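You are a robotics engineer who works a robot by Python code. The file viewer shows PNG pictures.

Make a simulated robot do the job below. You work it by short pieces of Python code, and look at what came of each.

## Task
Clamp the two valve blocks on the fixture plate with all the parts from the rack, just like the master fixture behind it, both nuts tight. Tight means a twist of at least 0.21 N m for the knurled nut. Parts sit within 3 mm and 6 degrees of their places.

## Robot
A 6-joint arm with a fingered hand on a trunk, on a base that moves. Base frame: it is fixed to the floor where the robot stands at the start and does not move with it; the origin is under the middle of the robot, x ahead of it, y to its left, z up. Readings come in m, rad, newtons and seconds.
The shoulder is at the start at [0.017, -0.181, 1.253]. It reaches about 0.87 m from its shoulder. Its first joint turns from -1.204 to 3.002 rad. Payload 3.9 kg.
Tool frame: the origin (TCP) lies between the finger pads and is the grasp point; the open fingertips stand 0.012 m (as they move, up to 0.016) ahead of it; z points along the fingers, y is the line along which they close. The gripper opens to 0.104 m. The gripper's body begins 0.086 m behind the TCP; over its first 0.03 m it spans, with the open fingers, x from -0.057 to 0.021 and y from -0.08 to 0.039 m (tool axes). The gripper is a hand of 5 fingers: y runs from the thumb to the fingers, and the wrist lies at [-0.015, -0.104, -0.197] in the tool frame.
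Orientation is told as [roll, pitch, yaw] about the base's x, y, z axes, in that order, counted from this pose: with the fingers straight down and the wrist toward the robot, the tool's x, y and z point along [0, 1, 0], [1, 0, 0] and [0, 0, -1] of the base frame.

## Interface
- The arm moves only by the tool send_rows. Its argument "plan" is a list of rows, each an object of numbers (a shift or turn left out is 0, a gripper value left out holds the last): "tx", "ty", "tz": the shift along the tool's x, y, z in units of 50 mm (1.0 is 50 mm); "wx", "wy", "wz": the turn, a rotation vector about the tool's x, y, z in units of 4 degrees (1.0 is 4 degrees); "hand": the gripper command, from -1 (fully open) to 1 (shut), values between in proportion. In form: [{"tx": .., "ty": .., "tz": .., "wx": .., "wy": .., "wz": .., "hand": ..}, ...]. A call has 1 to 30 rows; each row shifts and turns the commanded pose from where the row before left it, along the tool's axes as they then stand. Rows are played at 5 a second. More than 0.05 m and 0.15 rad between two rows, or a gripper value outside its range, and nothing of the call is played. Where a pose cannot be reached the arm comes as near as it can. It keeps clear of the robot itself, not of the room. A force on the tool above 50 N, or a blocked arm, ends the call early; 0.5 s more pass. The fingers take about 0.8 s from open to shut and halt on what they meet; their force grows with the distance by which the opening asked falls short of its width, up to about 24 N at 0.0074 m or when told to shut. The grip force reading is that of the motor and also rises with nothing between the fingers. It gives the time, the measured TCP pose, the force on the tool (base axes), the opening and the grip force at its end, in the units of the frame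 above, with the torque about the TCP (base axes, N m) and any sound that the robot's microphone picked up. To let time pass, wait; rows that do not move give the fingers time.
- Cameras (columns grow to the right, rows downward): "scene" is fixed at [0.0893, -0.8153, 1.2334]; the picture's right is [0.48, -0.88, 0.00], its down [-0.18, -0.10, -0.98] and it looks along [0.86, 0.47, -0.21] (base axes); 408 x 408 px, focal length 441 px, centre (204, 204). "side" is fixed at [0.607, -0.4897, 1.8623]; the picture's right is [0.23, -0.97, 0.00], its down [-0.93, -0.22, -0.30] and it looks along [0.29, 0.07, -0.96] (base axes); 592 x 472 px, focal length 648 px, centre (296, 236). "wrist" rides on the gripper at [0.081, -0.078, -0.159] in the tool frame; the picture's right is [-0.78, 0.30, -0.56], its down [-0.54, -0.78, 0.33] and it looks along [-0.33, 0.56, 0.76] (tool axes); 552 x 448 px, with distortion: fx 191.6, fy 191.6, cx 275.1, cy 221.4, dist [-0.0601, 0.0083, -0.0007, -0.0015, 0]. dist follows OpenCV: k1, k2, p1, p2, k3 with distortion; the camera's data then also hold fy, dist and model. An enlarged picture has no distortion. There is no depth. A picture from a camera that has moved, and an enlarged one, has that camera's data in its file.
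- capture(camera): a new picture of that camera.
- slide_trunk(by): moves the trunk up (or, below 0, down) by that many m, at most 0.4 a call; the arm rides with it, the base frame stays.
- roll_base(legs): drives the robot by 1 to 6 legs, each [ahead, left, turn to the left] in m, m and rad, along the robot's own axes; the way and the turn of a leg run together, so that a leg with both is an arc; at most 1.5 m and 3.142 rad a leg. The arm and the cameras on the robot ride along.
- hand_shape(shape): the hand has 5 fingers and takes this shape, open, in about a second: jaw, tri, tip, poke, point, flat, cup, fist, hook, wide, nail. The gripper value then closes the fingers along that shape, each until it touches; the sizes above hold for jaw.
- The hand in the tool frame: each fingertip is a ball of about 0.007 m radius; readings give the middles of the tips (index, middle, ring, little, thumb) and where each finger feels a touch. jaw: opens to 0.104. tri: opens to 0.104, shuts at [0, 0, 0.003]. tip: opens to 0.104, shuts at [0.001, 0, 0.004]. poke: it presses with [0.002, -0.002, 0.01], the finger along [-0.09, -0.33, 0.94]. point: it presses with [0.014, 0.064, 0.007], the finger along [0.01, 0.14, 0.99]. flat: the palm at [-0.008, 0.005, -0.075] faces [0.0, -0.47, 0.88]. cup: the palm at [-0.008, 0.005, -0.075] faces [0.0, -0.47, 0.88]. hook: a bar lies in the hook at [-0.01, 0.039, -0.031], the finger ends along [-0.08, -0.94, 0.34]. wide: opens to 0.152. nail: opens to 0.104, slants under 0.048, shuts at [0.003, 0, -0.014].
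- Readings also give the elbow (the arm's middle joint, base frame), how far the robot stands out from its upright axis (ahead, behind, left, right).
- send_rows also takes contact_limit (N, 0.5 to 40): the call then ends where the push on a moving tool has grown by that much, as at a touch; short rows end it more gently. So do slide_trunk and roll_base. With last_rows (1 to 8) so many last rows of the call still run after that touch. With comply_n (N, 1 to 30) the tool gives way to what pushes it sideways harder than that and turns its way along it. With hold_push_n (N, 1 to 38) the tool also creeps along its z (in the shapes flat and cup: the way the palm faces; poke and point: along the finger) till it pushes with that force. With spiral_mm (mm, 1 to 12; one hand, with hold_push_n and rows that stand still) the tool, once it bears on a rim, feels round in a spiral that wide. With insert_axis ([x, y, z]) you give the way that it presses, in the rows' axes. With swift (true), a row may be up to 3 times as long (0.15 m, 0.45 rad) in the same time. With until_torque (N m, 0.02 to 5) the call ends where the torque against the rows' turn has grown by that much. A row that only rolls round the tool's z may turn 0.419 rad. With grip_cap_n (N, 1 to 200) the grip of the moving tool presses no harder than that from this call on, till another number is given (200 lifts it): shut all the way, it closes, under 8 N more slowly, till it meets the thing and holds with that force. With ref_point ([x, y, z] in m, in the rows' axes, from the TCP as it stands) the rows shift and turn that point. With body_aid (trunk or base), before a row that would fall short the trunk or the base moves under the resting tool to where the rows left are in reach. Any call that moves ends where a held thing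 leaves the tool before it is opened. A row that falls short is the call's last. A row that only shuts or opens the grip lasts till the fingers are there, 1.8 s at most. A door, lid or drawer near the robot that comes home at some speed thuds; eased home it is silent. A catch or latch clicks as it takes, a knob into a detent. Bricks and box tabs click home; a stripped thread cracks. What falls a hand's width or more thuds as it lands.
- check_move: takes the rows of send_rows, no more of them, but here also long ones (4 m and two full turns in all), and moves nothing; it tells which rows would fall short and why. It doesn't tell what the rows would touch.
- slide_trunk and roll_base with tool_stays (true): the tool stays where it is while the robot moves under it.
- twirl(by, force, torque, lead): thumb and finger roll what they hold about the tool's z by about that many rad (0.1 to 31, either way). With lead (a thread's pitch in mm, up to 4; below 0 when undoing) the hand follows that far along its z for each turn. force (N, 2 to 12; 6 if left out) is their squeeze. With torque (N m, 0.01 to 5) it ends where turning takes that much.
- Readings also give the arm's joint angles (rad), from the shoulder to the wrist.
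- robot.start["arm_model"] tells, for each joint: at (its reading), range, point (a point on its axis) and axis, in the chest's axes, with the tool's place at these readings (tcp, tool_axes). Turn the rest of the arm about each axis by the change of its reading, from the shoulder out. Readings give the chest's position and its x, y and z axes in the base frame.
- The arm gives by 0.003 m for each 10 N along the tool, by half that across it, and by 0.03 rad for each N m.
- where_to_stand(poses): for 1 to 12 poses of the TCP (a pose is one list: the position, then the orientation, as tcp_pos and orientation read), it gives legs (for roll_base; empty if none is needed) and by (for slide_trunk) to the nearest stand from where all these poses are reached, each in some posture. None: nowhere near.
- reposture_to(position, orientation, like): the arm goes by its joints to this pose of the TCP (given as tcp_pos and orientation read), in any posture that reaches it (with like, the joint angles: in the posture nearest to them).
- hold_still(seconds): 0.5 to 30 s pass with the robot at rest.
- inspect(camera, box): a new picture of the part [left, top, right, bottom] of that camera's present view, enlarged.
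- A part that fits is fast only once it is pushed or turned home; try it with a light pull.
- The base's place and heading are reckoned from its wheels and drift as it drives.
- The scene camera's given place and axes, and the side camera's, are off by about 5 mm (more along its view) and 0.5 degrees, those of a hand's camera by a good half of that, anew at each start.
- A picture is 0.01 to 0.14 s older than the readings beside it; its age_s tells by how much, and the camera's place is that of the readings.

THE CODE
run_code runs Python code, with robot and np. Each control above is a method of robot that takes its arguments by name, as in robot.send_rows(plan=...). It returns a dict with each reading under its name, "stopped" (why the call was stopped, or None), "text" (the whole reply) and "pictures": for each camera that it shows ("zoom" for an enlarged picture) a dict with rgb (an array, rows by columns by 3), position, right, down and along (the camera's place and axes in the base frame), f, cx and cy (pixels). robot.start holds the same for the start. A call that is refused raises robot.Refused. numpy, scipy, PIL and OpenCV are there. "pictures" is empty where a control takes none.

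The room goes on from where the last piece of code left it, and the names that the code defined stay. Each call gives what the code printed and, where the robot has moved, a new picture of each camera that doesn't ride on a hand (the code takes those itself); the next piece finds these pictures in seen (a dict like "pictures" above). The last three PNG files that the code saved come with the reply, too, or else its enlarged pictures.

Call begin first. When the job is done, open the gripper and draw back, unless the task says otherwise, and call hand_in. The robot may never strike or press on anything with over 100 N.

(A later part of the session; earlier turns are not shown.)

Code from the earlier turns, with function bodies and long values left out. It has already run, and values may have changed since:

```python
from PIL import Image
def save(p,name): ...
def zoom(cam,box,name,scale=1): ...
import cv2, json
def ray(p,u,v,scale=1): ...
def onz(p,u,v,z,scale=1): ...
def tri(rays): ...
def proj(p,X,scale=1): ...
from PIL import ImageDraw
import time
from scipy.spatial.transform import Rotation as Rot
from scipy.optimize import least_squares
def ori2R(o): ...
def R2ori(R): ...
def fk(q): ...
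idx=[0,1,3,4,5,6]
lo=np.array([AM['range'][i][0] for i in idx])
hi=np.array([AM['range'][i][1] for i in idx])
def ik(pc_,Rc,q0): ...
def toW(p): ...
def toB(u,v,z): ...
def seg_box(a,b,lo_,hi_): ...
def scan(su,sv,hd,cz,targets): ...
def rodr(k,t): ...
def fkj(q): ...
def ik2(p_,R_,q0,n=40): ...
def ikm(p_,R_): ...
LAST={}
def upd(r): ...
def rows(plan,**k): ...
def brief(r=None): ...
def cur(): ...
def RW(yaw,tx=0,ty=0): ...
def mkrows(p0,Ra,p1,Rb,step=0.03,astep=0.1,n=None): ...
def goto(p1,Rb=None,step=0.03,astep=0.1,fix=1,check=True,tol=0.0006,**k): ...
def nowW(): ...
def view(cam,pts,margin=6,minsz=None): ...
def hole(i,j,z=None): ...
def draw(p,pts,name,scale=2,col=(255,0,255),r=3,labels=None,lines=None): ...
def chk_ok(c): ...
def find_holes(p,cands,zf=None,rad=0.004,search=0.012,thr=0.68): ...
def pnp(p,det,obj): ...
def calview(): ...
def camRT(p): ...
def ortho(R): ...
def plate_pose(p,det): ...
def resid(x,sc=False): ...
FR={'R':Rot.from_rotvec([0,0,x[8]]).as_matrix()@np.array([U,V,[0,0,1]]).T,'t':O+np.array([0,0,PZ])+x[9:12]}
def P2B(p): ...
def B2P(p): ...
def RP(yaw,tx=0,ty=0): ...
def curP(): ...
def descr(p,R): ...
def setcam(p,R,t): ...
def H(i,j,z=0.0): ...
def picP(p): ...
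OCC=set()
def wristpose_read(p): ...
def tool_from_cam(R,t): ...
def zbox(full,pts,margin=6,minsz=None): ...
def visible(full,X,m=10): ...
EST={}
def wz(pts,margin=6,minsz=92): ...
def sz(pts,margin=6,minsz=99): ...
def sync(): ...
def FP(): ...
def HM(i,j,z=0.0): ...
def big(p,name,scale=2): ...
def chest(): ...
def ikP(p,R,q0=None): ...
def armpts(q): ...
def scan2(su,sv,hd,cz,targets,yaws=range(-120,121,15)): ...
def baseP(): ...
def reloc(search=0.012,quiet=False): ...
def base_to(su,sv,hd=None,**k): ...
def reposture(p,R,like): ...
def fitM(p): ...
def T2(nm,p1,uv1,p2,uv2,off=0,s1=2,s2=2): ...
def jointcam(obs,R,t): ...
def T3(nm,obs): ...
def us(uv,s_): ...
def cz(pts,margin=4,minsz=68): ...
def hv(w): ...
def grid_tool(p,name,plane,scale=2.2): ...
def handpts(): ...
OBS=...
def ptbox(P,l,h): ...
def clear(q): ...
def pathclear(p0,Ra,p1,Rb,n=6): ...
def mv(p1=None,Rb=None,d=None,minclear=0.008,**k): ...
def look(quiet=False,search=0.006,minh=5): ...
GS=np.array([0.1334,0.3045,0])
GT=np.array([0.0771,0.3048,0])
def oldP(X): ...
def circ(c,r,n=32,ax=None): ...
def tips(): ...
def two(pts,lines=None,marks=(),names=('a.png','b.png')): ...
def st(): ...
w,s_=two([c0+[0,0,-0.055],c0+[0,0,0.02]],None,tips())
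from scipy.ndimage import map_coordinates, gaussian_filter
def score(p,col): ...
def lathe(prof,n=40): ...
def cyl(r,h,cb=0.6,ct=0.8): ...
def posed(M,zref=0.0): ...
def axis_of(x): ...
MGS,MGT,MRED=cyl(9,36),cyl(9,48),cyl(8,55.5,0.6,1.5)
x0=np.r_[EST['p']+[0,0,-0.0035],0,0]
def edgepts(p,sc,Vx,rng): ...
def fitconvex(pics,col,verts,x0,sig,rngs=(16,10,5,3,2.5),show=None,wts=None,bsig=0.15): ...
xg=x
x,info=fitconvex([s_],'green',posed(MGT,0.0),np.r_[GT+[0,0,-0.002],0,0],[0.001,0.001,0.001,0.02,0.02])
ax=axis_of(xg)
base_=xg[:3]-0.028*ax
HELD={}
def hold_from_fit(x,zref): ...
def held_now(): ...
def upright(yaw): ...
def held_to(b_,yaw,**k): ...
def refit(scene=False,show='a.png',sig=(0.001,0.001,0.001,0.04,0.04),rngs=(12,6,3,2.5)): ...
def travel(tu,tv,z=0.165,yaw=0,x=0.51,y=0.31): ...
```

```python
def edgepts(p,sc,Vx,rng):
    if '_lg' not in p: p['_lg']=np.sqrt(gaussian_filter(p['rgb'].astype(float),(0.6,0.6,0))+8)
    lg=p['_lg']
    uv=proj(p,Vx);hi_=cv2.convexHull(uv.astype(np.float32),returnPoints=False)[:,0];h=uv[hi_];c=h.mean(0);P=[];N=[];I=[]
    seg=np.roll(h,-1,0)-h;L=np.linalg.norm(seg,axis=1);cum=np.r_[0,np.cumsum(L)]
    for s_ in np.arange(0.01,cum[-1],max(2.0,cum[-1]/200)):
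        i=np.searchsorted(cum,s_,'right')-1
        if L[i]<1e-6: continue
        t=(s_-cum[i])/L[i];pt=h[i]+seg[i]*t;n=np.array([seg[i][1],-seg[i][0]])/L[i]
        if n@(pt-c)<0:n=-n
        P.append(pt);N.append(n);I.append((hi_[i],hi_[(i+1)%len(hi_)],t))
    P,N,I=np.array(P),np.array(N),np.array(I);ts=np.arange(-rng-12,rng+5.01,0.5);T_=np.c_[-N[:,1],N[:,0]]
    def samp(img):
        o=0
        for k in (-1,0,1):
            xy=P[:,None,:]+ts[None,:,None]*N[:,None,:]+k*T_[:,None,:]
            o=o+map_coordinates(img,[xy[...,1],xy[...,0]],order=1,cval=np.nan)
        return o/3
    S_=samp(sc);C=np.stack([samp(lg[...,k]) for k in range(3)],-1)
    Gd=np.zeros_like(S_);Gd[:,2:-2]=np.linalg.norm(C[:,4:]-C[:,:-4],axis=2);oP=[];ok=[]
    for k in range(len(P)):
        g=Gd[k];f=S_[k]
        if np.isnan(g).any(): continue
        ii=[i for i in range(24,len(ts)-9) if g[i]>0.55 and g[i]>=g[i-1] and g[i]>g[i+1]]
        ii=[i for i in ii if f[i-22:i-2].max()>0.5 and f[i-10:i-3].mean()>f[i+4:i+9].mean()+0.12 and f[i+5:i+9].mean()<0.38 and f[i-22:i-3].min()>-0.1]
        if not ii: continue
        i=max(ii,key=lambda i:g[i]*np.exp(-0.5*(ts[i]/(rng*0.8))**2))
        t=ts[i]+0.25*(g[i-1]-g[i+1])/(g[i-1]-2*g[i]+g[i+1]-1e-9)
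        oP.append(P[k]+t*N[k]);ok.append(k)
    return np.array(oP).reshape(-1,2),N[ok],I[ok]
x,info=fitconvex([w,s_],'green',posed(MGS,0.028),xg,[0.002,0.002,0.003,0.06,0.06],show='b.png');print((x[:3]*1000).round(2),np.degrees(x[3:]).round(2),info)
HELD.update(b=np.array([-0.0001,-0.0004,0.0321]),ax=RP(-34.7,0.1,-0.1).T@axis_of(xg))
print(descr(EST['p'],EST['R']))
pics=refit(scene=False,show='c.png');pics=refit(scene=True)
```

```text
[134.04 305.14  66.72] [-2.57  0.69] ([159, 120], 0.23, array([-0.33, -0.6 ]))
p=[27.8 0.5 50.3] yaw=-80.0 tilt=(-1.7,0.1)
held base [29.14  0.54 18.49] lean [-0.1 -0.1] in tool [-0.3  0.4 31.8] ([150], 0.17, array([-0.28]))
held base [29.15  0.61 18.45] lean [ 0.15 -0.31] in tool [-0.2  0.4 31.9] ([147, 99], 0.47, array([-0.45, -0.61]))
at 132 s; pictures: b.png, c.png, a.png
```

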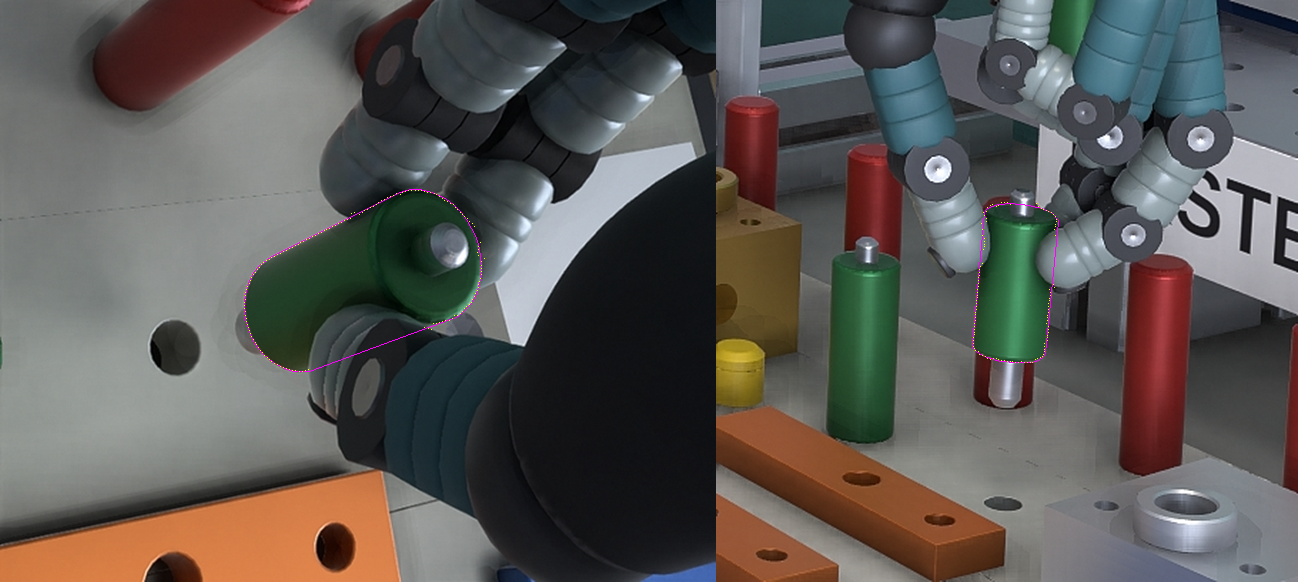

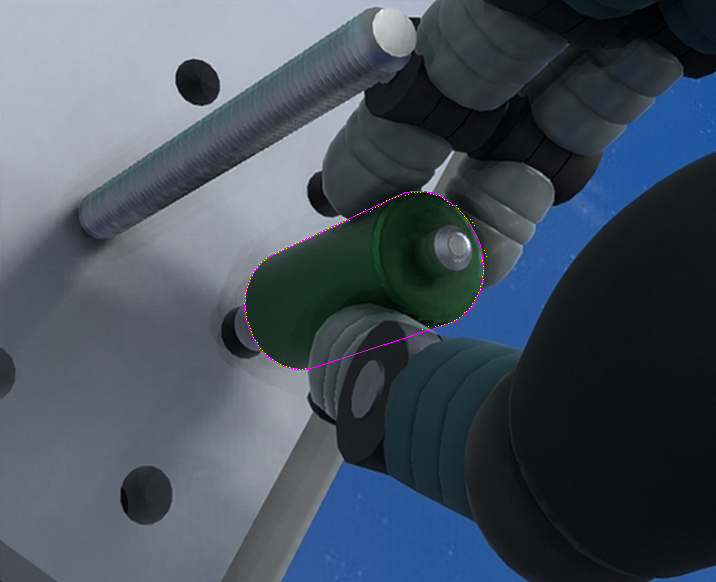

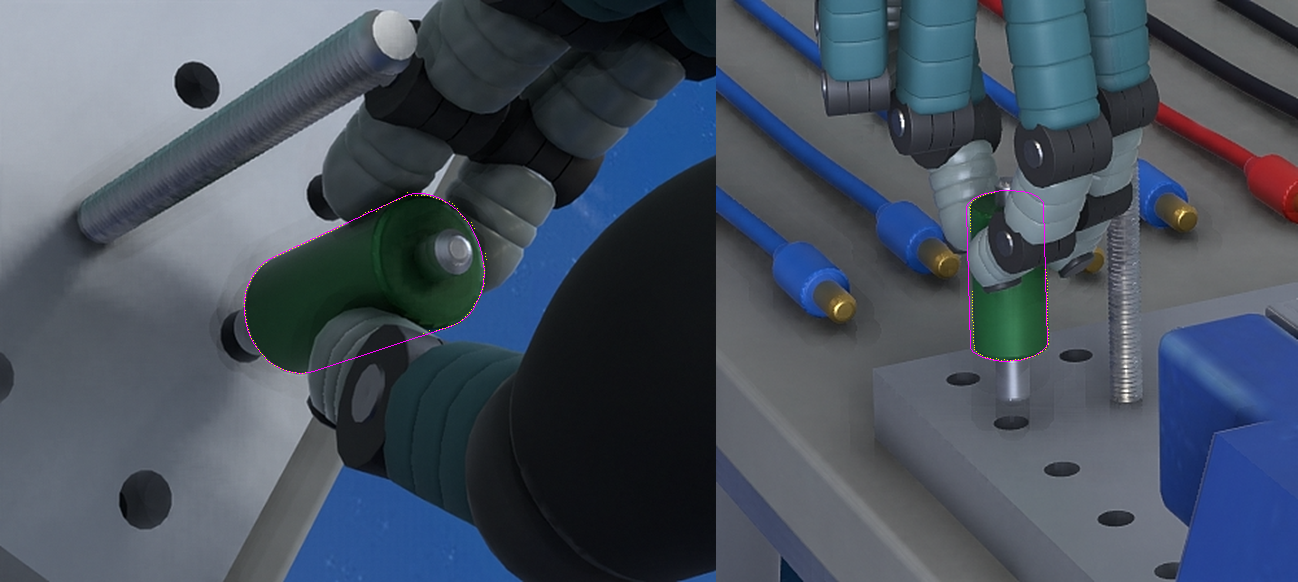

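```python
held_to(H(1,0,0.017),-80);look();refit()
b_,ax=held_now()
r=mv(d=(0.03-b_[0],-b_[1],-0.003),step=0.002,contact_limit=4)
r=mv(d=(0,0,-0.017),step=0.002,contact_limit=4);st();look();refit(scene=True)
```

```text
look True 32 sig 0.06 p=[28.7 -0.2 48.7] yaw=-80.0 tilt=(-2.1,-0.2) vs read [ 0.3  1.  -0.8]
held base [30.39 -0.41 16.81] lean [-0.5   0.23] in tool [-0.3  0.4 31.9] ([141], 0.19, array([-0.21]))
open 11.3 grip 15.1 F [0.8 0.5 2.5] M [0.   0.04 0.  ] tips [[8.9, 11.5, 3.8], [-9.1, 10.9, 2.7], [-0.1, -12.6, 3.4]] touch [[0.0054, 0.008, 0.0038], [-0.0058, 0.0071, 0.0027], None, None, [-0.0014, -0.0079, 0.0033]] 
look True 33 sig 0.05 p=[28.5 -0.5 31.1] yaw=-80.0 tilt=(-2.1,-0.2) vs read [ 1.3  1.7 -0.9]
held base [30.18  0.   -0.13] lean [-0.82 -1.04] in tool [ 0.3  0.5 31.3] ([113, 97], 0.28, array([-0.31, -0.54]))
at 136 s; pictures: scene, side, a.png
```

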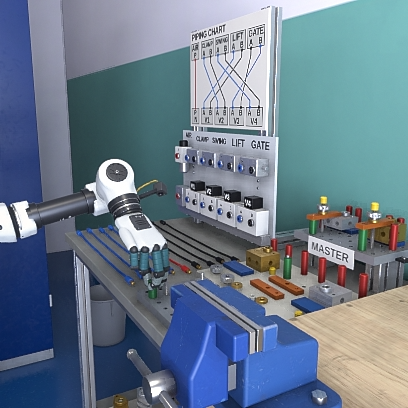

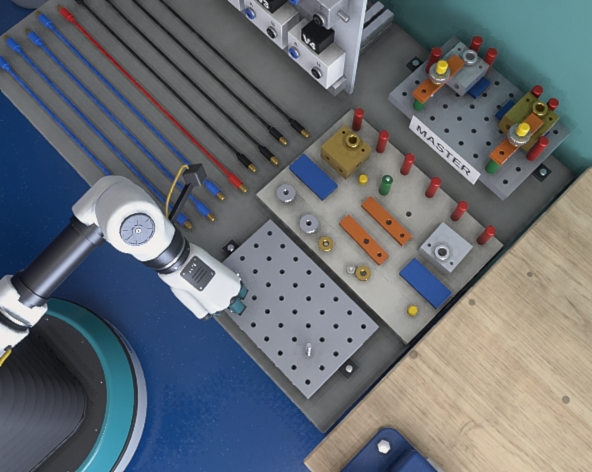

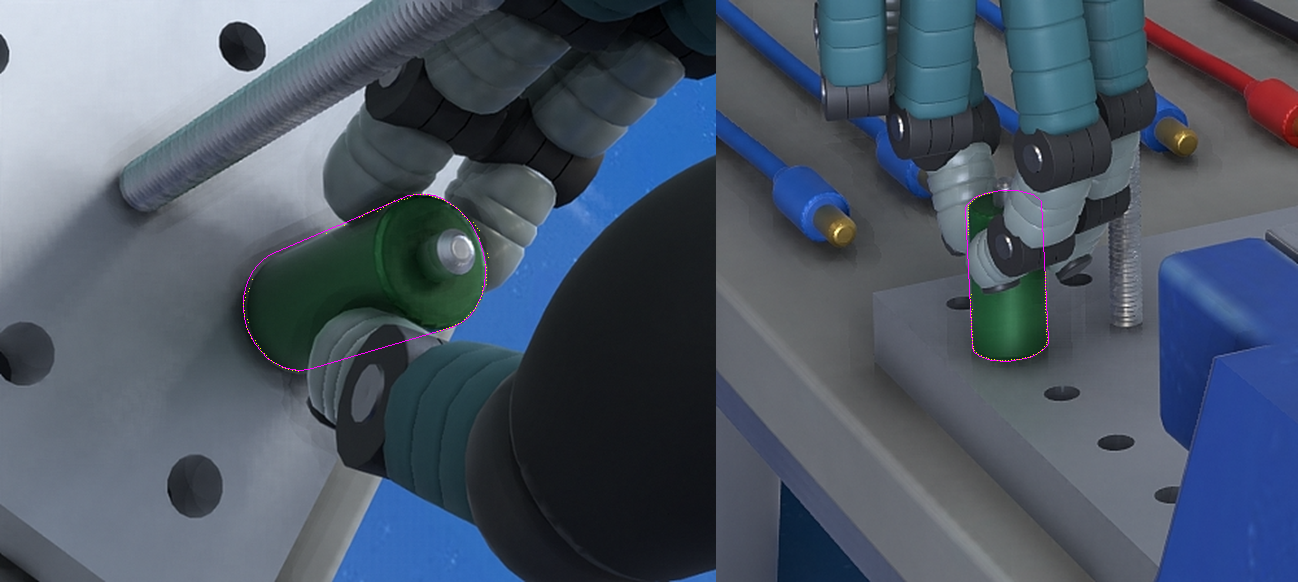

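```python
r=mv(d=(0,0,-0.003),step=0.001,contact_limit=5);st()
def release(w,lift=None):
    rows([{'hand':hv(w)},{'hand':hv(w)}]);st()
release(0.028)
mv(d=(0,0,0.03),step=0.01);look()
def check_pin(c,M,col,h,scene=True,show='a.png'):
    pts=[c+[0,0,-0.005],c+[0,0,h+0.01]];pics=[wz(pts,8)]+([cz(pts)] if scene else [])
    x,info=fitconvex(pics,col,posed(M,0),np.r_[c,0,0],[0.001,0.001,0.001,0.02,0.02],rngs=(8,4,2.5),show=show);print('pin at',(x[:3]*1000).round(2),'lean',np.degrees(axis_of(x)[:2]).round(2),info);return x
check_pin(H(1,0),MGS,'green',0.036)
OCC.add((1,0))
mv((0.03,0,0.16))
def pick_pin(c,h,M,col,yaw,dz=0.0045,y=0.27,open_=0.030,cap=15):
    "c: foot on rack; TCP dz under the top"
    top=-0.002+h
    rows([{'hand':hv(open_)}],grip_cap_n=cap)
    travel(c[0],c[1],0.16,yaw,y=y)
    mv((c[0],c[1],top+0.03));look()
    r=mv((c[0],c[1],top+0.008),RP(yaw),step=0.008,contact_limit=3);look()
    if r['stopped']: raise RuntimeError('touched')
    r=mv((c[0],c[1],top-dz),RP(yaw),step=0.004,contact_limit=3);look()
    if r['stopped']: raise RuntimeError('touched')
    HELD.update(col=col,M=M,h=h,zref=h-dz-0.0035,b=EST['R'].T@(np.array([c[0],c[1],-0.002])-EST['p']),ax=EST['R'].T@np.array([0,0,1.]))
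    rows([{'hand':1.0}],grip_cap_n=cap);st()
    r=mv(d=(0,0,0.016),step=0.004,contact_limit=8);st()
    if r['stopped']: raise RuntimeError('stuck')
    mv(d=(0,0,0.02),step=0.01);look();refit(scene=True,show='b.png',sig=(0.0015,0.0015,0.0015,0.06,0.06),rngs=(18,10,5,2.5))
pick_pin(GT,0.048,MGT,'green',-25)
```

```text
STOPPED: stopped in row 3: the force on the tool changed by as much as was asked; the commanded pose now lies on the row's line, as far along as the tool got p=[28.1 0.2 30.2] yaw=-80.0 tilt=(-1.9,-0.2) F [-0.2  0.3  2.3]
open 10.4 grip 14.8 F [-0.2  0.3  2.3] M [-0.02 -0.    0.02] tips [[8.8, 11.0, 3.6], [-9.1, 10.9, 2.7], [-0.1, -12.6, 3.4]] touch [[0.0059, 0.0084, 0.0037], [-0.0061, 0.0061, 0.0056], None, None, [-0.0001, -0.0082, 0.0032]] 
open 28.8 grip 0.0 F [ 0.3 -0.1  0.8] M [-0.01  0.01  0.02] tips [[8.4, 21.2, 4.0], [-9.3, 20.3, 3.7], [0.1, -22.0, 3.1]] touch None 
look True 34 sig 0.06 p=[27.5 -0.3 60.6] yaw=-79.9 tilt=(-2.0,-0.2) vs read [ 0.6 -1.1 -0.3]
pin at [30.16  0.27 -0.12] lean [-0.71 -0.52] ([137, 151], 0.39, array([-0.16, -0.44]))
base [-0.197 -0.357 -0.233] p=[76.0 161.8 158.7] yaw=-25.4 tilt=(0.3,0.0)
look True 18 sig 0.03 p=[75.3 304.2 76.7] yaw=-24.8 tilt=(-0.0,-0.2) vs read [ 0.7 -1.7 -1.3]
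look True 18 sig 0.03 p=[77.6 304.4 53.5] yaw=-25.3 tilt=(0.1,-0.1) vs read [-0.7 -0.8 -1. ]
look True 17 sig 0.03 p=[77.6 304.8 42.0] yaw=-24.8 tilt=(0.1,0.4) vs read [-0.4 -0.4  0. ]
open 10.7 grip 9.3 F [-0.2 -0.1  0.3] M [0.01 0.03 0.  ] tips [[9.4, 10.6, 4.0], [-9.3, 10.3, 4.1], [0.1, -14.8, 2.9]] touch [[0.0062, 0.0064, 0.0041], [-0.0056, 0.0065, 0.0043], None, None, [0.0007, -0.0089, 0.0026]] 
open 9.5 grip 14.7 F [-0.2  0.7  0.5] M [-0.    0.02 -0.03] tips [[9.4, 10.6, 4.0], [-8.2, 10.8, 3.2], [-0.6, -13.2, 3.7]] touch [[0.0051, 0.0078, 0.0044], [-0.0044, 0.0064, 0.0051], None, None, [0.0011, -0.0083, 0.0032]] 
look True 18 sig 0.03 p=[77.8 304.8 78.2] yaw=-24.8 tilt=(0.1,0.4) vs read [ 0.6 -0.5  0.1]
held base [ 77.44 303.97  33.82] lean [0.41 2.89] in tool [-0.4 -0.8 44.3] ([162, 137], 0.2, array([-0.45, -0.36]))
at 156 s; pictures: scene, side, a.png, b.png
```

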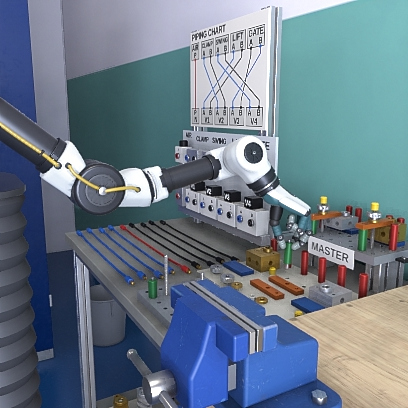

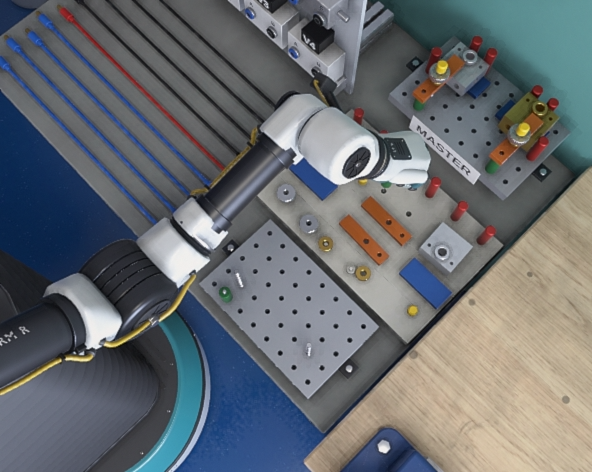

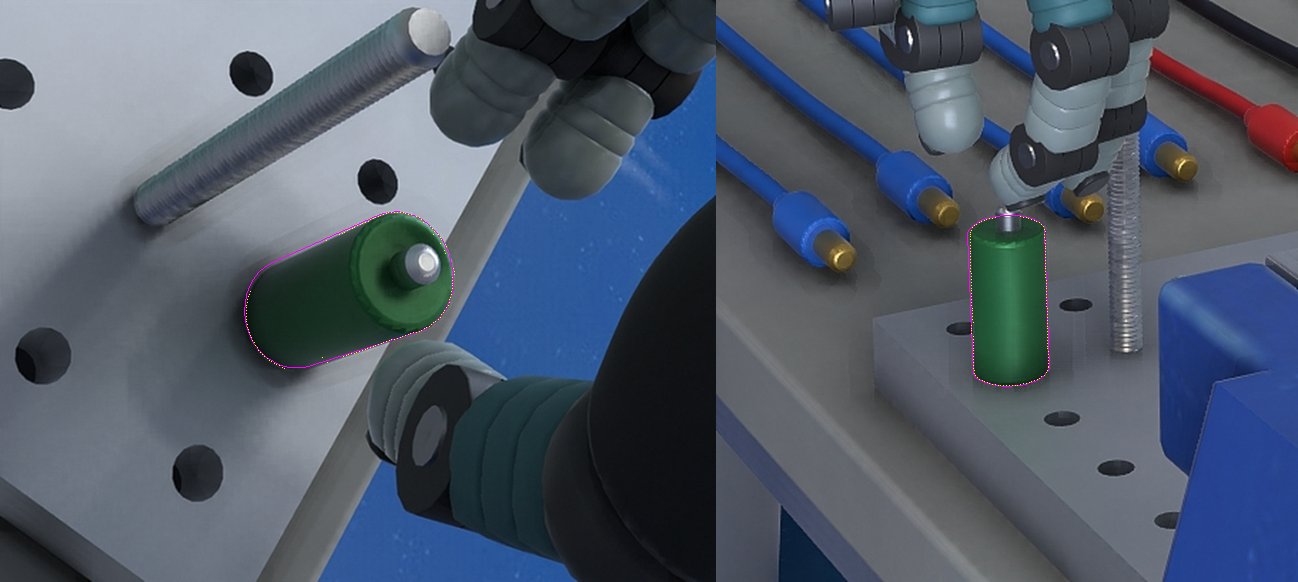

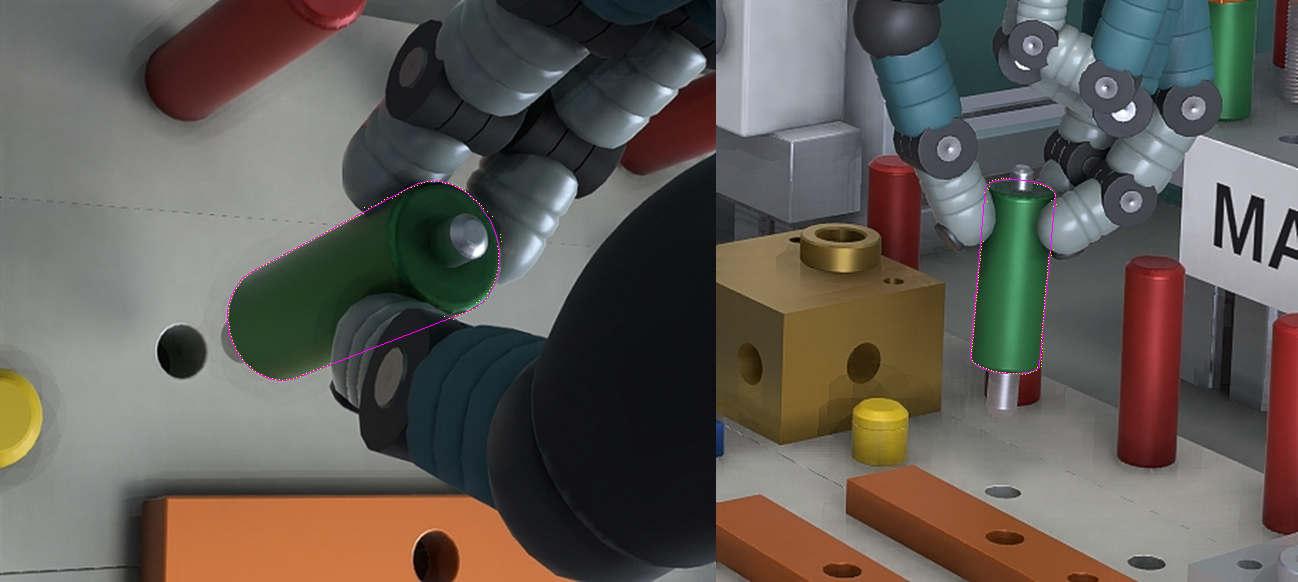

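```python
def place_pin(i,j,yaw,zt=0.178,open_=0.028,x=0.51,y=0.31,scene=False):
    T_=H(i,j)
    travel(T_[0],T_[1],zt,yaw,x=x,y=y);look()
    held_to(T_+[0,0,0.062],yaw);look();refit()
    held_to(T_+[0,0,0.020],yaw,step=0.012);look();refit()
    for k in range(3):
        held_to(T_+[0,0,0.0175],yaw);look();refit(scene=scene)
        b_,ax=held_now();tip=b_-0.0145*ax
        if np.hypot(*(tip-T_)[:2])<0.0008 and np.degrees(np.hypot(*ax[:2]))<1.0: break
    else:
        if np.hypot(*(tip-T_)[:2])>0.0015: raise RuntimeError('not aligned')
    r=mv(d=(T_[0]-tip[0],T_[1]-tip[1],-0.003),step=0.002,contact_limit=4)
    if not r['stopped']: r=mv(d=(0,0,-(b_[2]-0.003)-0.003),step=0.002,contact_limit=5)
    st();look();refit(scene=scene);b_,ax=held_now()
    if b_[2]>0.001: raise RuntimeError('not seated')
    release(open_)
    mv(d=(0,0,0.03),step=0.01);look()
    x_=check_pin(T_,HELD['M'],HELD['col'],HELD['h'],scene=scene,show='c.png');OCC.add((i,j))
    mv((T_[0],T_[1],0.16))
place_pin(6,0,-80)
```

```text
base [-0.129 -0.506  0.032] p=[179.8 12.1 176.3] yaw=-40.2 tilt=(-0.1,0.1)
look True 37 sig 0.18 p=[179.9 -0.3 178.7] yaw=-80.0 tilt=(0.1,-0.1) vs read [-0.7  0.3  1.7]
look True 34 sig 0.12 p=[178.1 -0.1 106.2] yaw=-80.0 tilt=(-2.6,1.4) vs read [-0.3 -0.2 -0. ]
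held base [178.53   1.13  61.77] lean [ 0.48 -1.52] in tool [ 0.1 -1.3 44.5] ([143], 0.16, array([-0.42]))
look True 30 sig 0.07 p=[179.9 0.2 64.0] yaw=-80.0 tilt=(-2.9,-0.3) vs read [0.6 0.6 0.6]
held base [180.9   -0.04  19.31] lean [-0.07  0.23] in tool [-0.2 -1.3 44.7] ([148], 0.12, array([-0.27]))
look True 30 sig 0.07 p=[179.6 -0.2 62.3] yaw=-79.9 tilt=(-2.8,-0.3) vs read [ 1.1  0.2 -0.3]
held base [180.79  -0.53  17.36] lean [-0.19  0.18] in tool [-0.3 -1.1 44.9] ([152], 0.14, array([-0.19]))
look True 30 sig 0.07 p=[178.7 -0.2 62.4] yaw=-79.9 tilt=(-2.8,-0.2) vs read [ 0.3 -0.5  0.4]
held base [180.35  -0.42  17.25] lean [-0.9  0.1] in tool [-0.3 -0.6 45.2] ([154], 0.14, array([-0.15]))
open 8.3 grip 15.3 F [1.1 0.2 4.1] M [-0.02 -0.02  0.02] tips [[7.9, 10.3, 4.5], [-9.0, 10.7, 2.7], [-0.1, -14.0, 2.5]] touch [[0.0058, 0.0073, 0.0036], [-0.0053, 0.0086, 0.0048], None, None, [0.0011, -0.0088, 0.0028]] 
look True 29 sig 0.06 p=[178.4 0.3 44.3] yaw=-80.0 tilt=(-2.9,-0.2) vs read [0.7 0.4 0.8]
held base [180.39  -0.46  -0.71] lean [-1.32  0.74] in tool [-1.  -0.5 45.1] ([125], 0.23, array([-0.24]))
open 28.2 grip 0.1 F [ 0.3 -0.5  1.4] M [0.03 0.01 0.02] tips [[8.9, 20.6, 3.8], [-8.9, 20.6, 3.4], [-0.4, -23.0, 3.2]] touch None 
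look True 32 sig 0.09 p=[178.0 0.2 72.0] yaw=-80.0 tilt=(-2.8,-0.2) vs read [-0.1  0.3 -0.8]
pin at [180.05  -0.26  -0.13] lean [-0.14  0.09] ([135], 0.1, array([-0.37]))
at 173 s; pictures: scene, side, a.png, c.png
```

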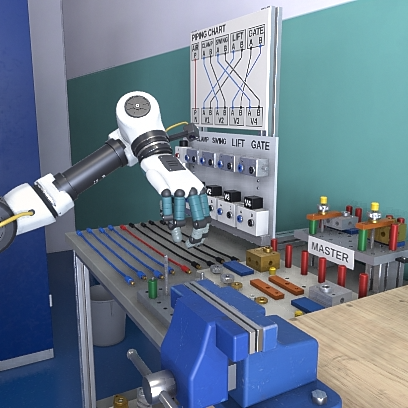

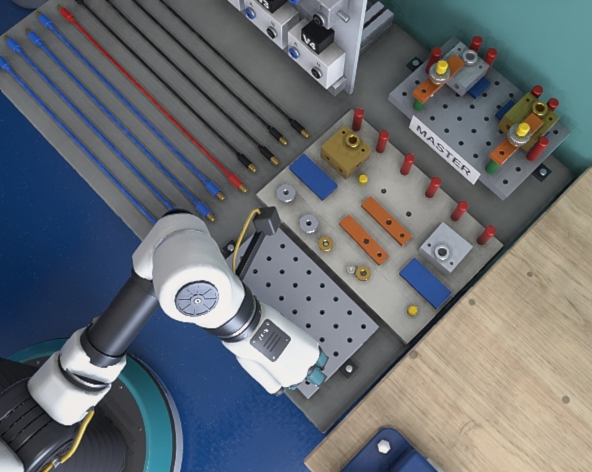

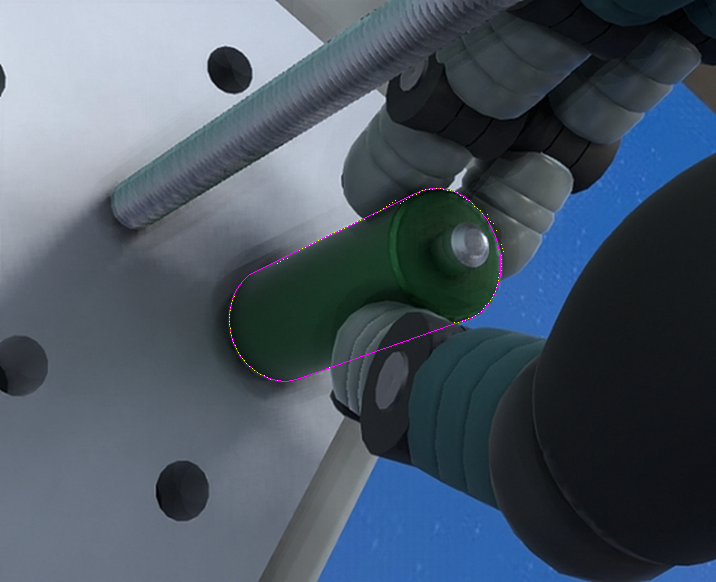

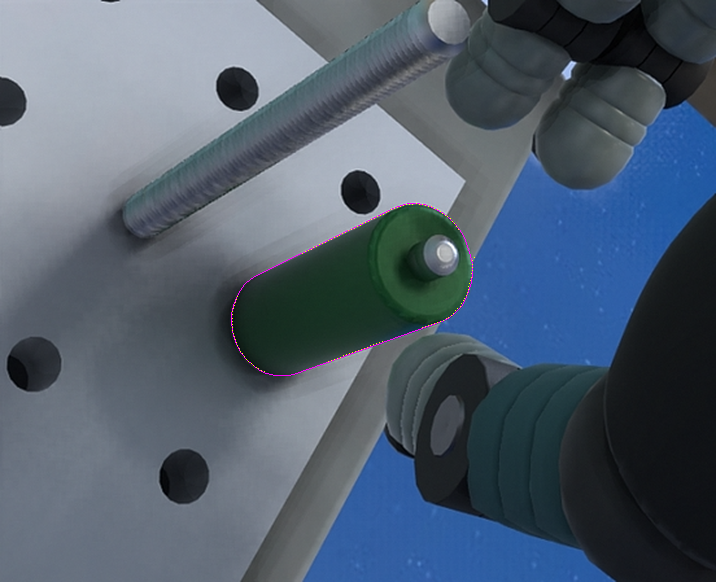

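```python
def eval_stand(su,sv,hd,poses,cz=1.3165):
    Rb=Rot.from_euler('z',90+hd,degrees=True).as_matrix();ch=np.array([su,sv,cz-FR['t'][2]])+Rb@np.array([-0.026,-0.0036,0]);f=lambda x:Rb@x+ch
    marg=9;cl=9;t=np.linspace(0,1,10)[:,None]
    for (p,yaw) in poses:
        ry=np.radians(yaw-hd)
        q,e=ik2(Rb.T@(np.array(p)-ch),Rb.T@RP(yaw),[0.4,0.3,0,1.5,0.3+0.5*ry,-1.2,-0.9*ry],30)
        if e>1e-3 or q[1]>1.2: return -1,0
        marg=min(marg,np.min(np.minimum(q[idx]-lo,hi-q[idx])),(q[3]-0.55)*0.7)
        pts=fkj(q)[2];sh,el,wr=f(pts[1]),f(pts[3]),f(pts[5])
        for nm,(l,h) in OBS.items():
            cl=min(cl,ptbox(sh+(el-sh)*t,l,h).min()-0.045,ptbox(el[None],l,h).min()-0.06,ptbox(el+(wr-el)*t,l,h).min()-0.04)
    return marg,cl
def find_stand(poses,hds=(-20,0,20,35),cz=1.3165,top=4):
    c=np.mean([p for p,y in poses],0);out=[]
    for hd in hds:
        Rb=Rot.from_euler('z',90+hd,degrees=True).as_matrix()[:2,:2]
        for x in (0.42,0.48,0.54,0.6,0.66):
            for y in (-0.12,-0.2,-0.28,-0.36,-0.44):
                s_=c[:2]-Rb@[x,y];s_[1]=min(s_[1],-0.357)
                if s_[0]>0.02: continue
                m,cl=eval_stand(s_[0],s_[1],hd,poses,cz)
                if m>0: out.append((round(min(m,0.45)+4*min(cl-0.05,0)-abs(hd)*0.001,3),round(s_[0],3),round(s_[1],3),hd,round(m,2),round(cl,3)))
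    out=sorted(set(out),reverse=True);return [tuple(float(a) for a in o) for o in out[:top]]
t0=time.time()
P1=np.array([-0.0195,0.2373,0])
print(find_stand([(P1+[0,0,0.01],90),(P1+[0,0,0.14],90)]))
print(find_stand([((0.045,0.087,0.012),90),((0.045,0.087,0.14),90)]))
print(find_stand([(P1+[0,0,0.01],90),(P1+[0,0,0.14],90),((0.045,0.087,0.012),90),((0.045,0.087,0.14),90)]))
print('alu',find_stand([((0.214,0.298,0.018),-88),((0.214,0.298,0.14),-88)]))
print('alu',find_stand([((0.214,0.298,0.018),-88),((0.214,0.298,0.14),-88)],cz=1.27))
print('brass',find_stand([((-0.01,0.302,0.028),90),((-0.01,0.302,0.14),90)]))
print('brass',find_stand([((-0.01,0.302,0.028),90),((-0.01,0.302,0.14),90)],cz=1.27))
print('brass put',find_stand([((0.172,0.084,0.04),90),((0.172,0.084,0.15),90)]))
print(time.time()-t0)
```

```text
[(0.415, -0.073, -0.357, 35.0, 0.51, 0.066), (0.415, -0.139, -0.359, 35.0, 0.62, 0.092), (0.373, -0.039, -0.362, 35.0, 0.41, 0.057), (0.366, -0.105, -0.408, 35.0, 0.4, 0.095)]
[(0.419, -0.15, -0.431, 20.0, 0.44, 0.069), (0.415, -0.075, -0.509, 35.0, 0.63, 0.054), (0.367, -0.225, -0.458, 20.0, 0.39, 0.076), (0.366, -0.04, -0.559, 35.0, 0.4, 0.075)]
[(0.037, -0.086, -0.385, 20.0, 0.17, 0.021), (-0.019, -0.107, -0.357, 20.0, 0.16, 0.011), (-0.061, -0.007, -0.438, 35.0, 0.21, -0.009), (-0.08, -0.011, -0.357, 20.0, 0.15, -0.003)]
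alu [(0.087, -0.056, -0.357, 20.0, 0.11, 0.096), (0.081, -0.035, -0.357, 20.0, 0.1, 0.094), (0.049, -0.015, -0.36, 20.0, 0.07, 0.097), (0.041, 0.019, -0.357, 20.0, 0.06, 0.094)]
alu [(0.035, -0.056, -0.357, 20.0, 0.05, 0.055), (0.025, -0.015, -0.36, 20.0, 0.05, 0.053), (0.024, -0.035, -0.357, 20.0, 0.04, 0.052), (0.005, 0.019, -0.357, 20.0, 0.03, 0.05)]
brass [(0.333, -0.13, -0.357, 35.0, 0.37, 0.084), (0.332, -0.095, -0.357, 35.0, 0.37, 0.084), (0.311, -0.064, -0.357, 35.0, 0.35, 0.08), (0.291, -0.03, -0.357, 35.0, 0.33, 0.074)]
brass [(0.29, -0.13, -0.357, 35.0, 0.33, 0.061), (0.257, -0.095, -0.357, 35.0, 0.3, 0.049), (0.2, -0.061, -0.393, 35.0, 0.24, 0.079), (0.197, -0.064, -0.357, 35.0, 0.27, 0.04)]
brass put [(0.317, -0.098, -0.461, 20.0, 0.38, 0.039), (0.198, -0.023, -0.434, 20.0, 0.43, -0.004), (0.158, -0.077, -0.518, 20.0, 0.18, 0.05), (0.13, 0.018, -0.547, 20.0, 0.16, 0.048)]
8.320649147033691
at 173 s; pictures: none, as the robot has not moved
```

```python
def base_path_clear(legs_pts,drop):
    A=armpts(np.array(LAST['joint angles']));u0,v0,h0=baseP();t=np.linspace(0,1,8)[:,None];best=(9,)
    parts=[(A['sh']+(A['el']-A['sh'])*t,0.045),(A['el'][None],0.06),(A['el']+(A['wr']-A['el'])*t,0.04),(A['cam'][None],0.028),((A['tcp']+[0,0,0.05])[None],0.065),((A['tcp']-[0,0,drop-0.012])[None],0.012)]
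    for (a,b_) in zip(legs_pts[:-1],legs_pts[1:]):
        for s_ in np.linspace(0,1,8):
            u,v,h=np.array(a)+(np.array(b_)-np.array(a))*s_;Rz=Rot.from_euler('z',h-h0,degrees=True).as_matrix()
            for k,(P,r_) in enumerate(parts):
                Q=(P-[u0,v0,0])@Rz.T+[u,v,0]
                for nm,(l,hh) in OBS.items():
                    d=float(ptbox(Q,l,hh).min()-r_)
                    if d<best[0]: best=(round(d,3),nm,k)
    return best
def go_stand(su,sv,hd,z=0.17,drop=0.02,ry=None):
    "lift, tuck the hand in, drive"
    u,v,h=baseP()
    if EST['p'][2]<z-0.002: mv((EST['p'][0],EST['p'][1],z))
    if np.hypot(su-u,sv-v)<0.015 and abs(hd-h)<2: return
    yaw=np.degrees(np.arctan2(-EST['R'][0,1],EST['R'][1,1]));ry=np.clip(yaw-h,-45,45) if ry is None else ry
    Rb=Rot.from_euler('z',90+h,degrees=True).as_matrix();n=np.array([u,v,z])+Rb@[0.51,-0.28,0]
    mv(n,RP(h+ry))
    A_=[(u,v,h),(su,sv,h),(su,sv,hd)];B_=[(u,v,h),(u,v,hd),(su,sv,hd)]
    ca,cb=base_path_clear(A_,drop),base_path_clear(B_,drop)
    if max(ca[0],cb[0])<0.008: raise RuntimeError('base path %s %s'%(ca,cb))
    if ca[0]>=cb[0]: base_to(su,sv,hd)
    else: base_to(u,v,hd);base_to(su,sv,hd)
    if not reloc(quiet=True): print('no reloc here')
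    if baseP()[1]>-0.35: print('WARNING base near table',baseP())
def box(a,b_,h,ch=0.3):
    return np.array([[sx*(a/2-dx),sy*(b_/2-dy),z] for sx in(-1,1) for sy in(-1,1) for dx,dy,z in [(ch,ch,0),(ch,0,ch),(0,ch,ch),(ch,0,h-ch),(0,ch,h-ch),(ch,ch,h)]])/1000
MPAR=box(80,35,10,0.5)
def boxlines(x,a,b_,h):
    Vx=posed(np.array([[-a/2,-b_/2,0],[a/2,-b_/2,0],[a/2,b_/2,0],[-a/2,b_/2,0],[-a/2,-b_/2,h],[a/2,-b_/2,h],[a/2,b_/2,h],[-a/2,b_/2,h]])/1000)(x)
    return [Vx[[0,1,2,3,0]],Vx[[4,5,6,7,4]]]+[Vx[[i,i+4]] for i in range(4)]
def fit_flat(M,col,c,yaw=0,cams='ws',show='a.png',zsig=0.0005,tsig=0.002,psig=0.002,rngs=(12,6,3,2.5)):
    x0=np.r_[c,0,0,np.radians(yaw)];pts=posed(M)(x0)
    pics=[{'w':wz,'s':sz,'c':cz}[k](pts,6) for k in cams]
    x,info=fitconvex(pics,col,posed(M),x0,[psig,psig,zsig,tsig,tsig,0.04],rngs=rngs,show=show)
    print('at',(x[:3]*1000).round(2),'tilt',np.degrees(x[3:5]).round(2),'yaw %.2f'%np.degrees(x[5]),info);return x
mv((0.16,0.0,0.17),RP(-40));look()
xP1=fit_flat(MPAR,'blue',P1+[0,0,-0.002],cams='s',show='b.png')
xP2=fit_flat(MPAR,'blue',np.array([0.23,0.2373,-0.002]),cams='s',show='b.png')
go_stand(-0.12,-0.36,35)
rows([{'hand':hv(0.091)}])
mv((xP1[0],xP1[1]-0.003,0.15),RP(90));look()
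mv((xP1[0],xP1[1]-0.003,0.06));look();xP1=fit_flat(MPAR,'blue',xP1[:3],cams='w')
s_=cz([P1+[-0.08,0,0],P1+[0.05,0,0.13]]);big(s_,'c.png',2.2)
```

```text
look True 35 sig 0.14 p=[160.7 -0.6 170.7] yaw=-39.9 tilt=(-0.3,0.3) vs read [0.9 0.1 0.3]
at [-20.09 237.49  -2.18] tilt [ 0.01 -0.06] yaw 0.01 ([200], 0.11, array([0.89]))
at [229.98 237.55  -2.29] tilt [ 0.01 -0.01] yaw 0.04 ([199], 0.13, array([0.95]))
base [-0.129 -0.513 34.491] p=[-190.1 69.6 169.1] yaw=-5.4 tilt=(-0.2,-0.2)
base [-0.122 -0.362 34.433] p=[-180.4 223.0 169.5] yaw=-5.4 tilt=(-0.2,-0.1)
look True 19 sig 0.30 p=[-19.8 233.6 150.3] yaw=90.0 tilt=(-0.1,0.1) vs read [ 1.6 -1.1  0.8]
look True 18 sig 0.03 p=[-20.9 234.0 58.7] yaw=90.1 tilt=(-0.0,0.1) vs read [ 0.4 -0.7  0.2]
at [-20.48 238.08  -3.6 ] tilt [ 0.03 -0.18] yaw -0.01 ([191], 0.13, array([1.16]))
at 186 s; pictures: scene, side, b.png, a.png, c.png
```

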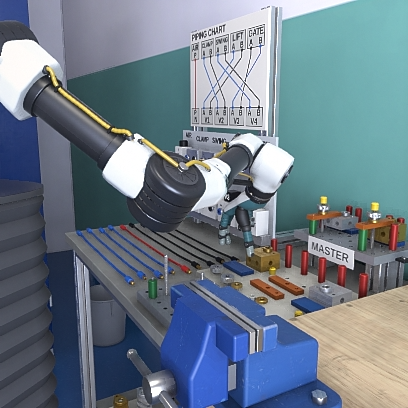

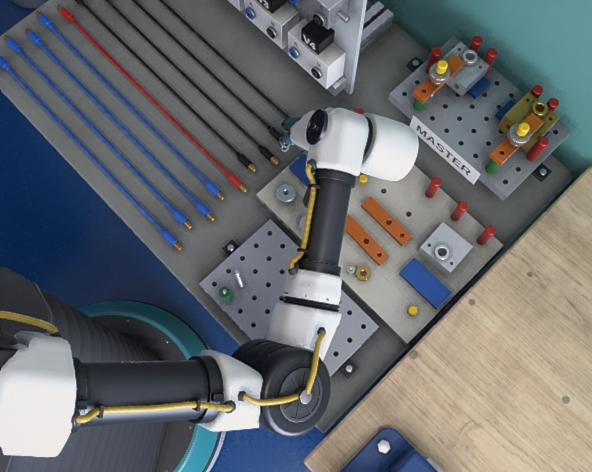

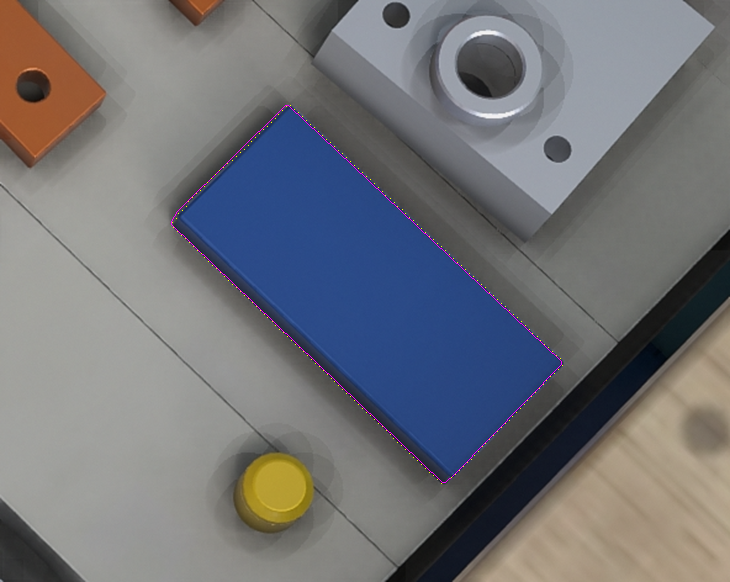

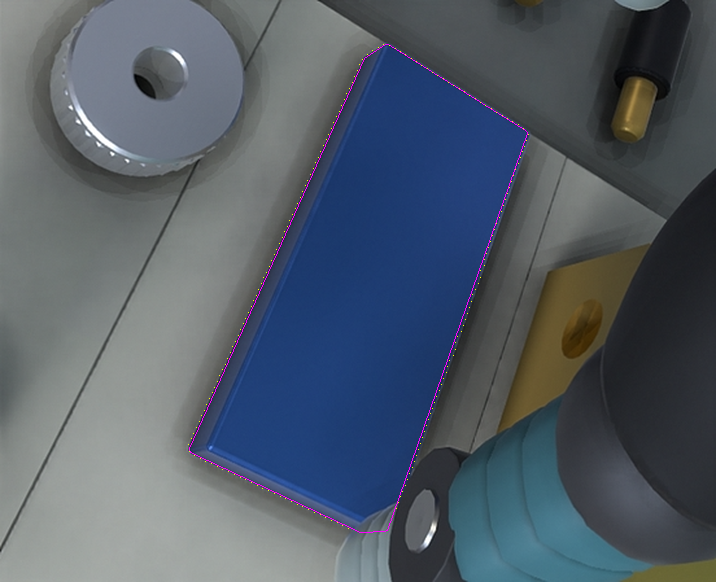

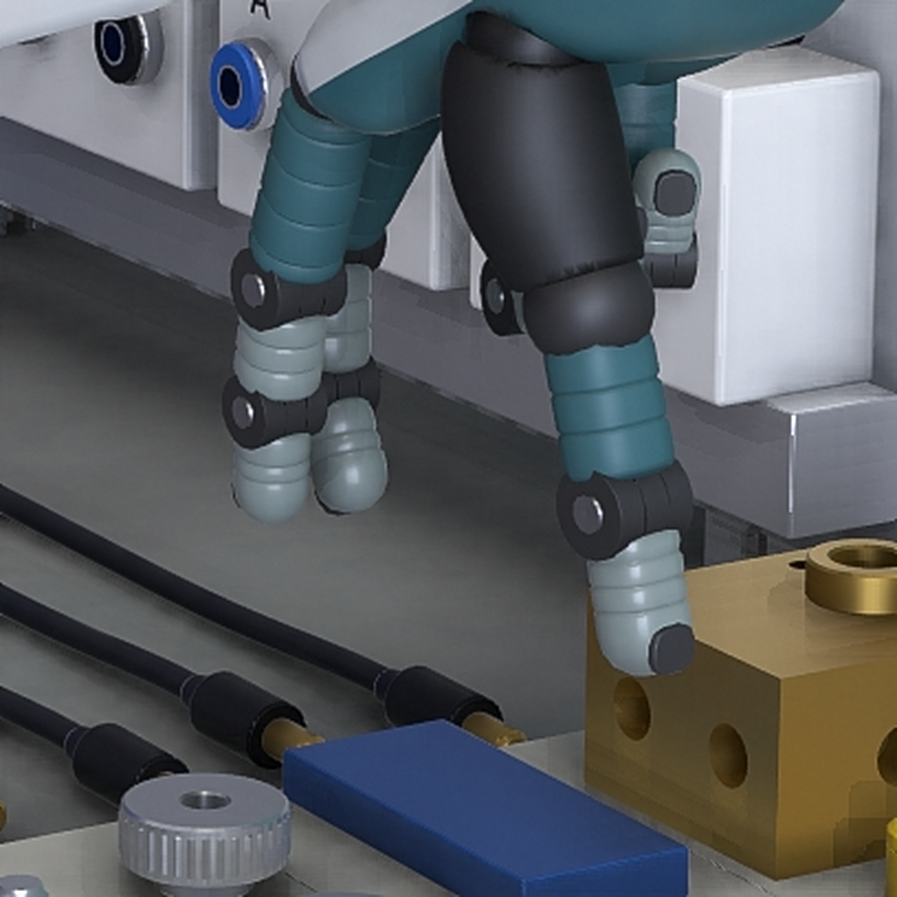

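```python
mv((-0.020,0.2345,0.024),RP(90),step=0.01,contact_limit=3);look()
r=mv((-0.020,0.2345,0.0092),RP(90),step=0.003,contact_limit=2.5);look();st()
s_=cz([P1+[-0.06,0,0],P1+[0.05,0,0.06]]);big(s_,'b.png',2.2)
if not r['stopped']:
    HELD.clear();HELD.update(x=np.r_[-0.020,0.2375,-0.002,0,0,0.0])
    def grab_pose(x):
        R=Rot.from_rotvec([x[3],x[4],0]).as_matrix()@Rot.from_rotvec([0,0,x[5]]).as_matrix()
        HELD.update(b=EST['R'].T@(x[:3]-EST['p']),Rr=EST['R'].T@R);HELD['ax']=HELD['Rr'][:,2]
    def held_x():
        R=EST['R']@HELD['Rr'];ax=R[:,2];c=np.cross([0,0,1.],ax);s_=np.linalg.norm(c);rv=c/max(s_,1e-12)*np.arctan2(s_,ax[2])
        Rz=Rot.from_rotvec(rv).as_matrix().T@R
        return np.r_[EST['p']+EST['R']@HELD['b'],rv[:2],np.arctan2(Rz[1,0],Rz[0,0])]
    def refit6(cams='w',show='a.png',sig=(0.001,0.001,0.001,0.03,0.03,0.03),rngs=(12,6,3,2.5),bsig=0.15):
        x0=held_x();pts=posed(HELD['M'])(x0);pics=[{'w':wz,'s':sz,'c':cz}[k](pts,8) for k in cams]
        x,info=fitconvex(pics,HELD['col'],posed(HELD['M']),x0,sig,rngs=rngs,show=show,bsig=bsig);grab_pose(x)
        print('held',(x[:3]*1000).round(2),'tilt',np.degrees(x[3:5]).round(2),'yaw %.2f'%np.degrees(x[5]),'in tool',(HELD['b']*1000).round(1),info);return x
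    def obj_to(c,yaw,tilt=(0,0),**k):
        Ro=Rot.from_rotvec(np.radians([tilt[0],tilt[1],0])).as_matrix()@Rot.from_euler('z',yaw,degrees=True).as_matrix();R=Ro@HELD['Rr'].T
        return mv(np.array(c)-R@HELD['b'],R,**k)
    grab_pose(HELD['x']);HELD.update(M=MPAR,col='blue')
    rows([{'hand':1.0}],grip_cap_n=14);st()
    r=mv(d=(0,0,0.012),step=0.003,pad=2);st();look();refit6('wc')
```

```text
look True 10 sig 0.19 p=[-19.9 234.3 24.0] yaw=90.0 tilt=(-0.0,0.1) vs read [ 0.2 -0.2 -0.4]
look True 10 sig 0.17 p=[-20.1 233.9 9.4] yaw=90.0 tilt=(-0.2,-0.5) vs read [ 0.8 -1.8 -0.7]
open 93.1 grip 0.1 F [0.2 0.1 0.3] M [-0.01 -0.03 -0.01] tips [[9.1, 52.3, 5.0], [-7.8, 52.0, 3.4], [0.1, -54.0, 2.9]] touch None 
open 77.2 grip 14.0 F [-0.3  0.3  0.6] M [ 0.01 -0.05 -0.02] tips [[7.8, 43.4, 3.8], [-7.5, 45.1, 3.3], [0.5, -45.6, 2.7]] touch [[0.0075, 0.0396, 0.0034], [-0.0086, 0.041, 0.0048], None, None, [0.0007, -0.0411, 0.0043]] 
open 76.6 grip 14.3 F [ 0.2  0.3 -0.8] M [0.02 0.04 0.  ] tips [[7.8, 43.4, 3.8], [-8.2, 43.7, 4.9], [0.5, -45.6, 2.7]] touch [[0.0076, 0.0397, 0.0039], [-0.0088, 0.0407, 0.0035], None, None, [-0.0003, -0.0402, 0.0034]] 
look True 10 sig 0.18 p=[-19.7 234.8 21.6] yaw=90.0 tilt=(-0.2,-0.5) vs read [ 0.4  0.9 -0.2]
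held [-19.34 237.8    9.76] tilt [-0.73 -0.7 ] yaw -0.56 in tool [-2.9 -0.4 11.9] ([159, 156], 0.16, array([0.49, 0.29]))
at 193 s; pictures: scene, side, b.png, a.png
```

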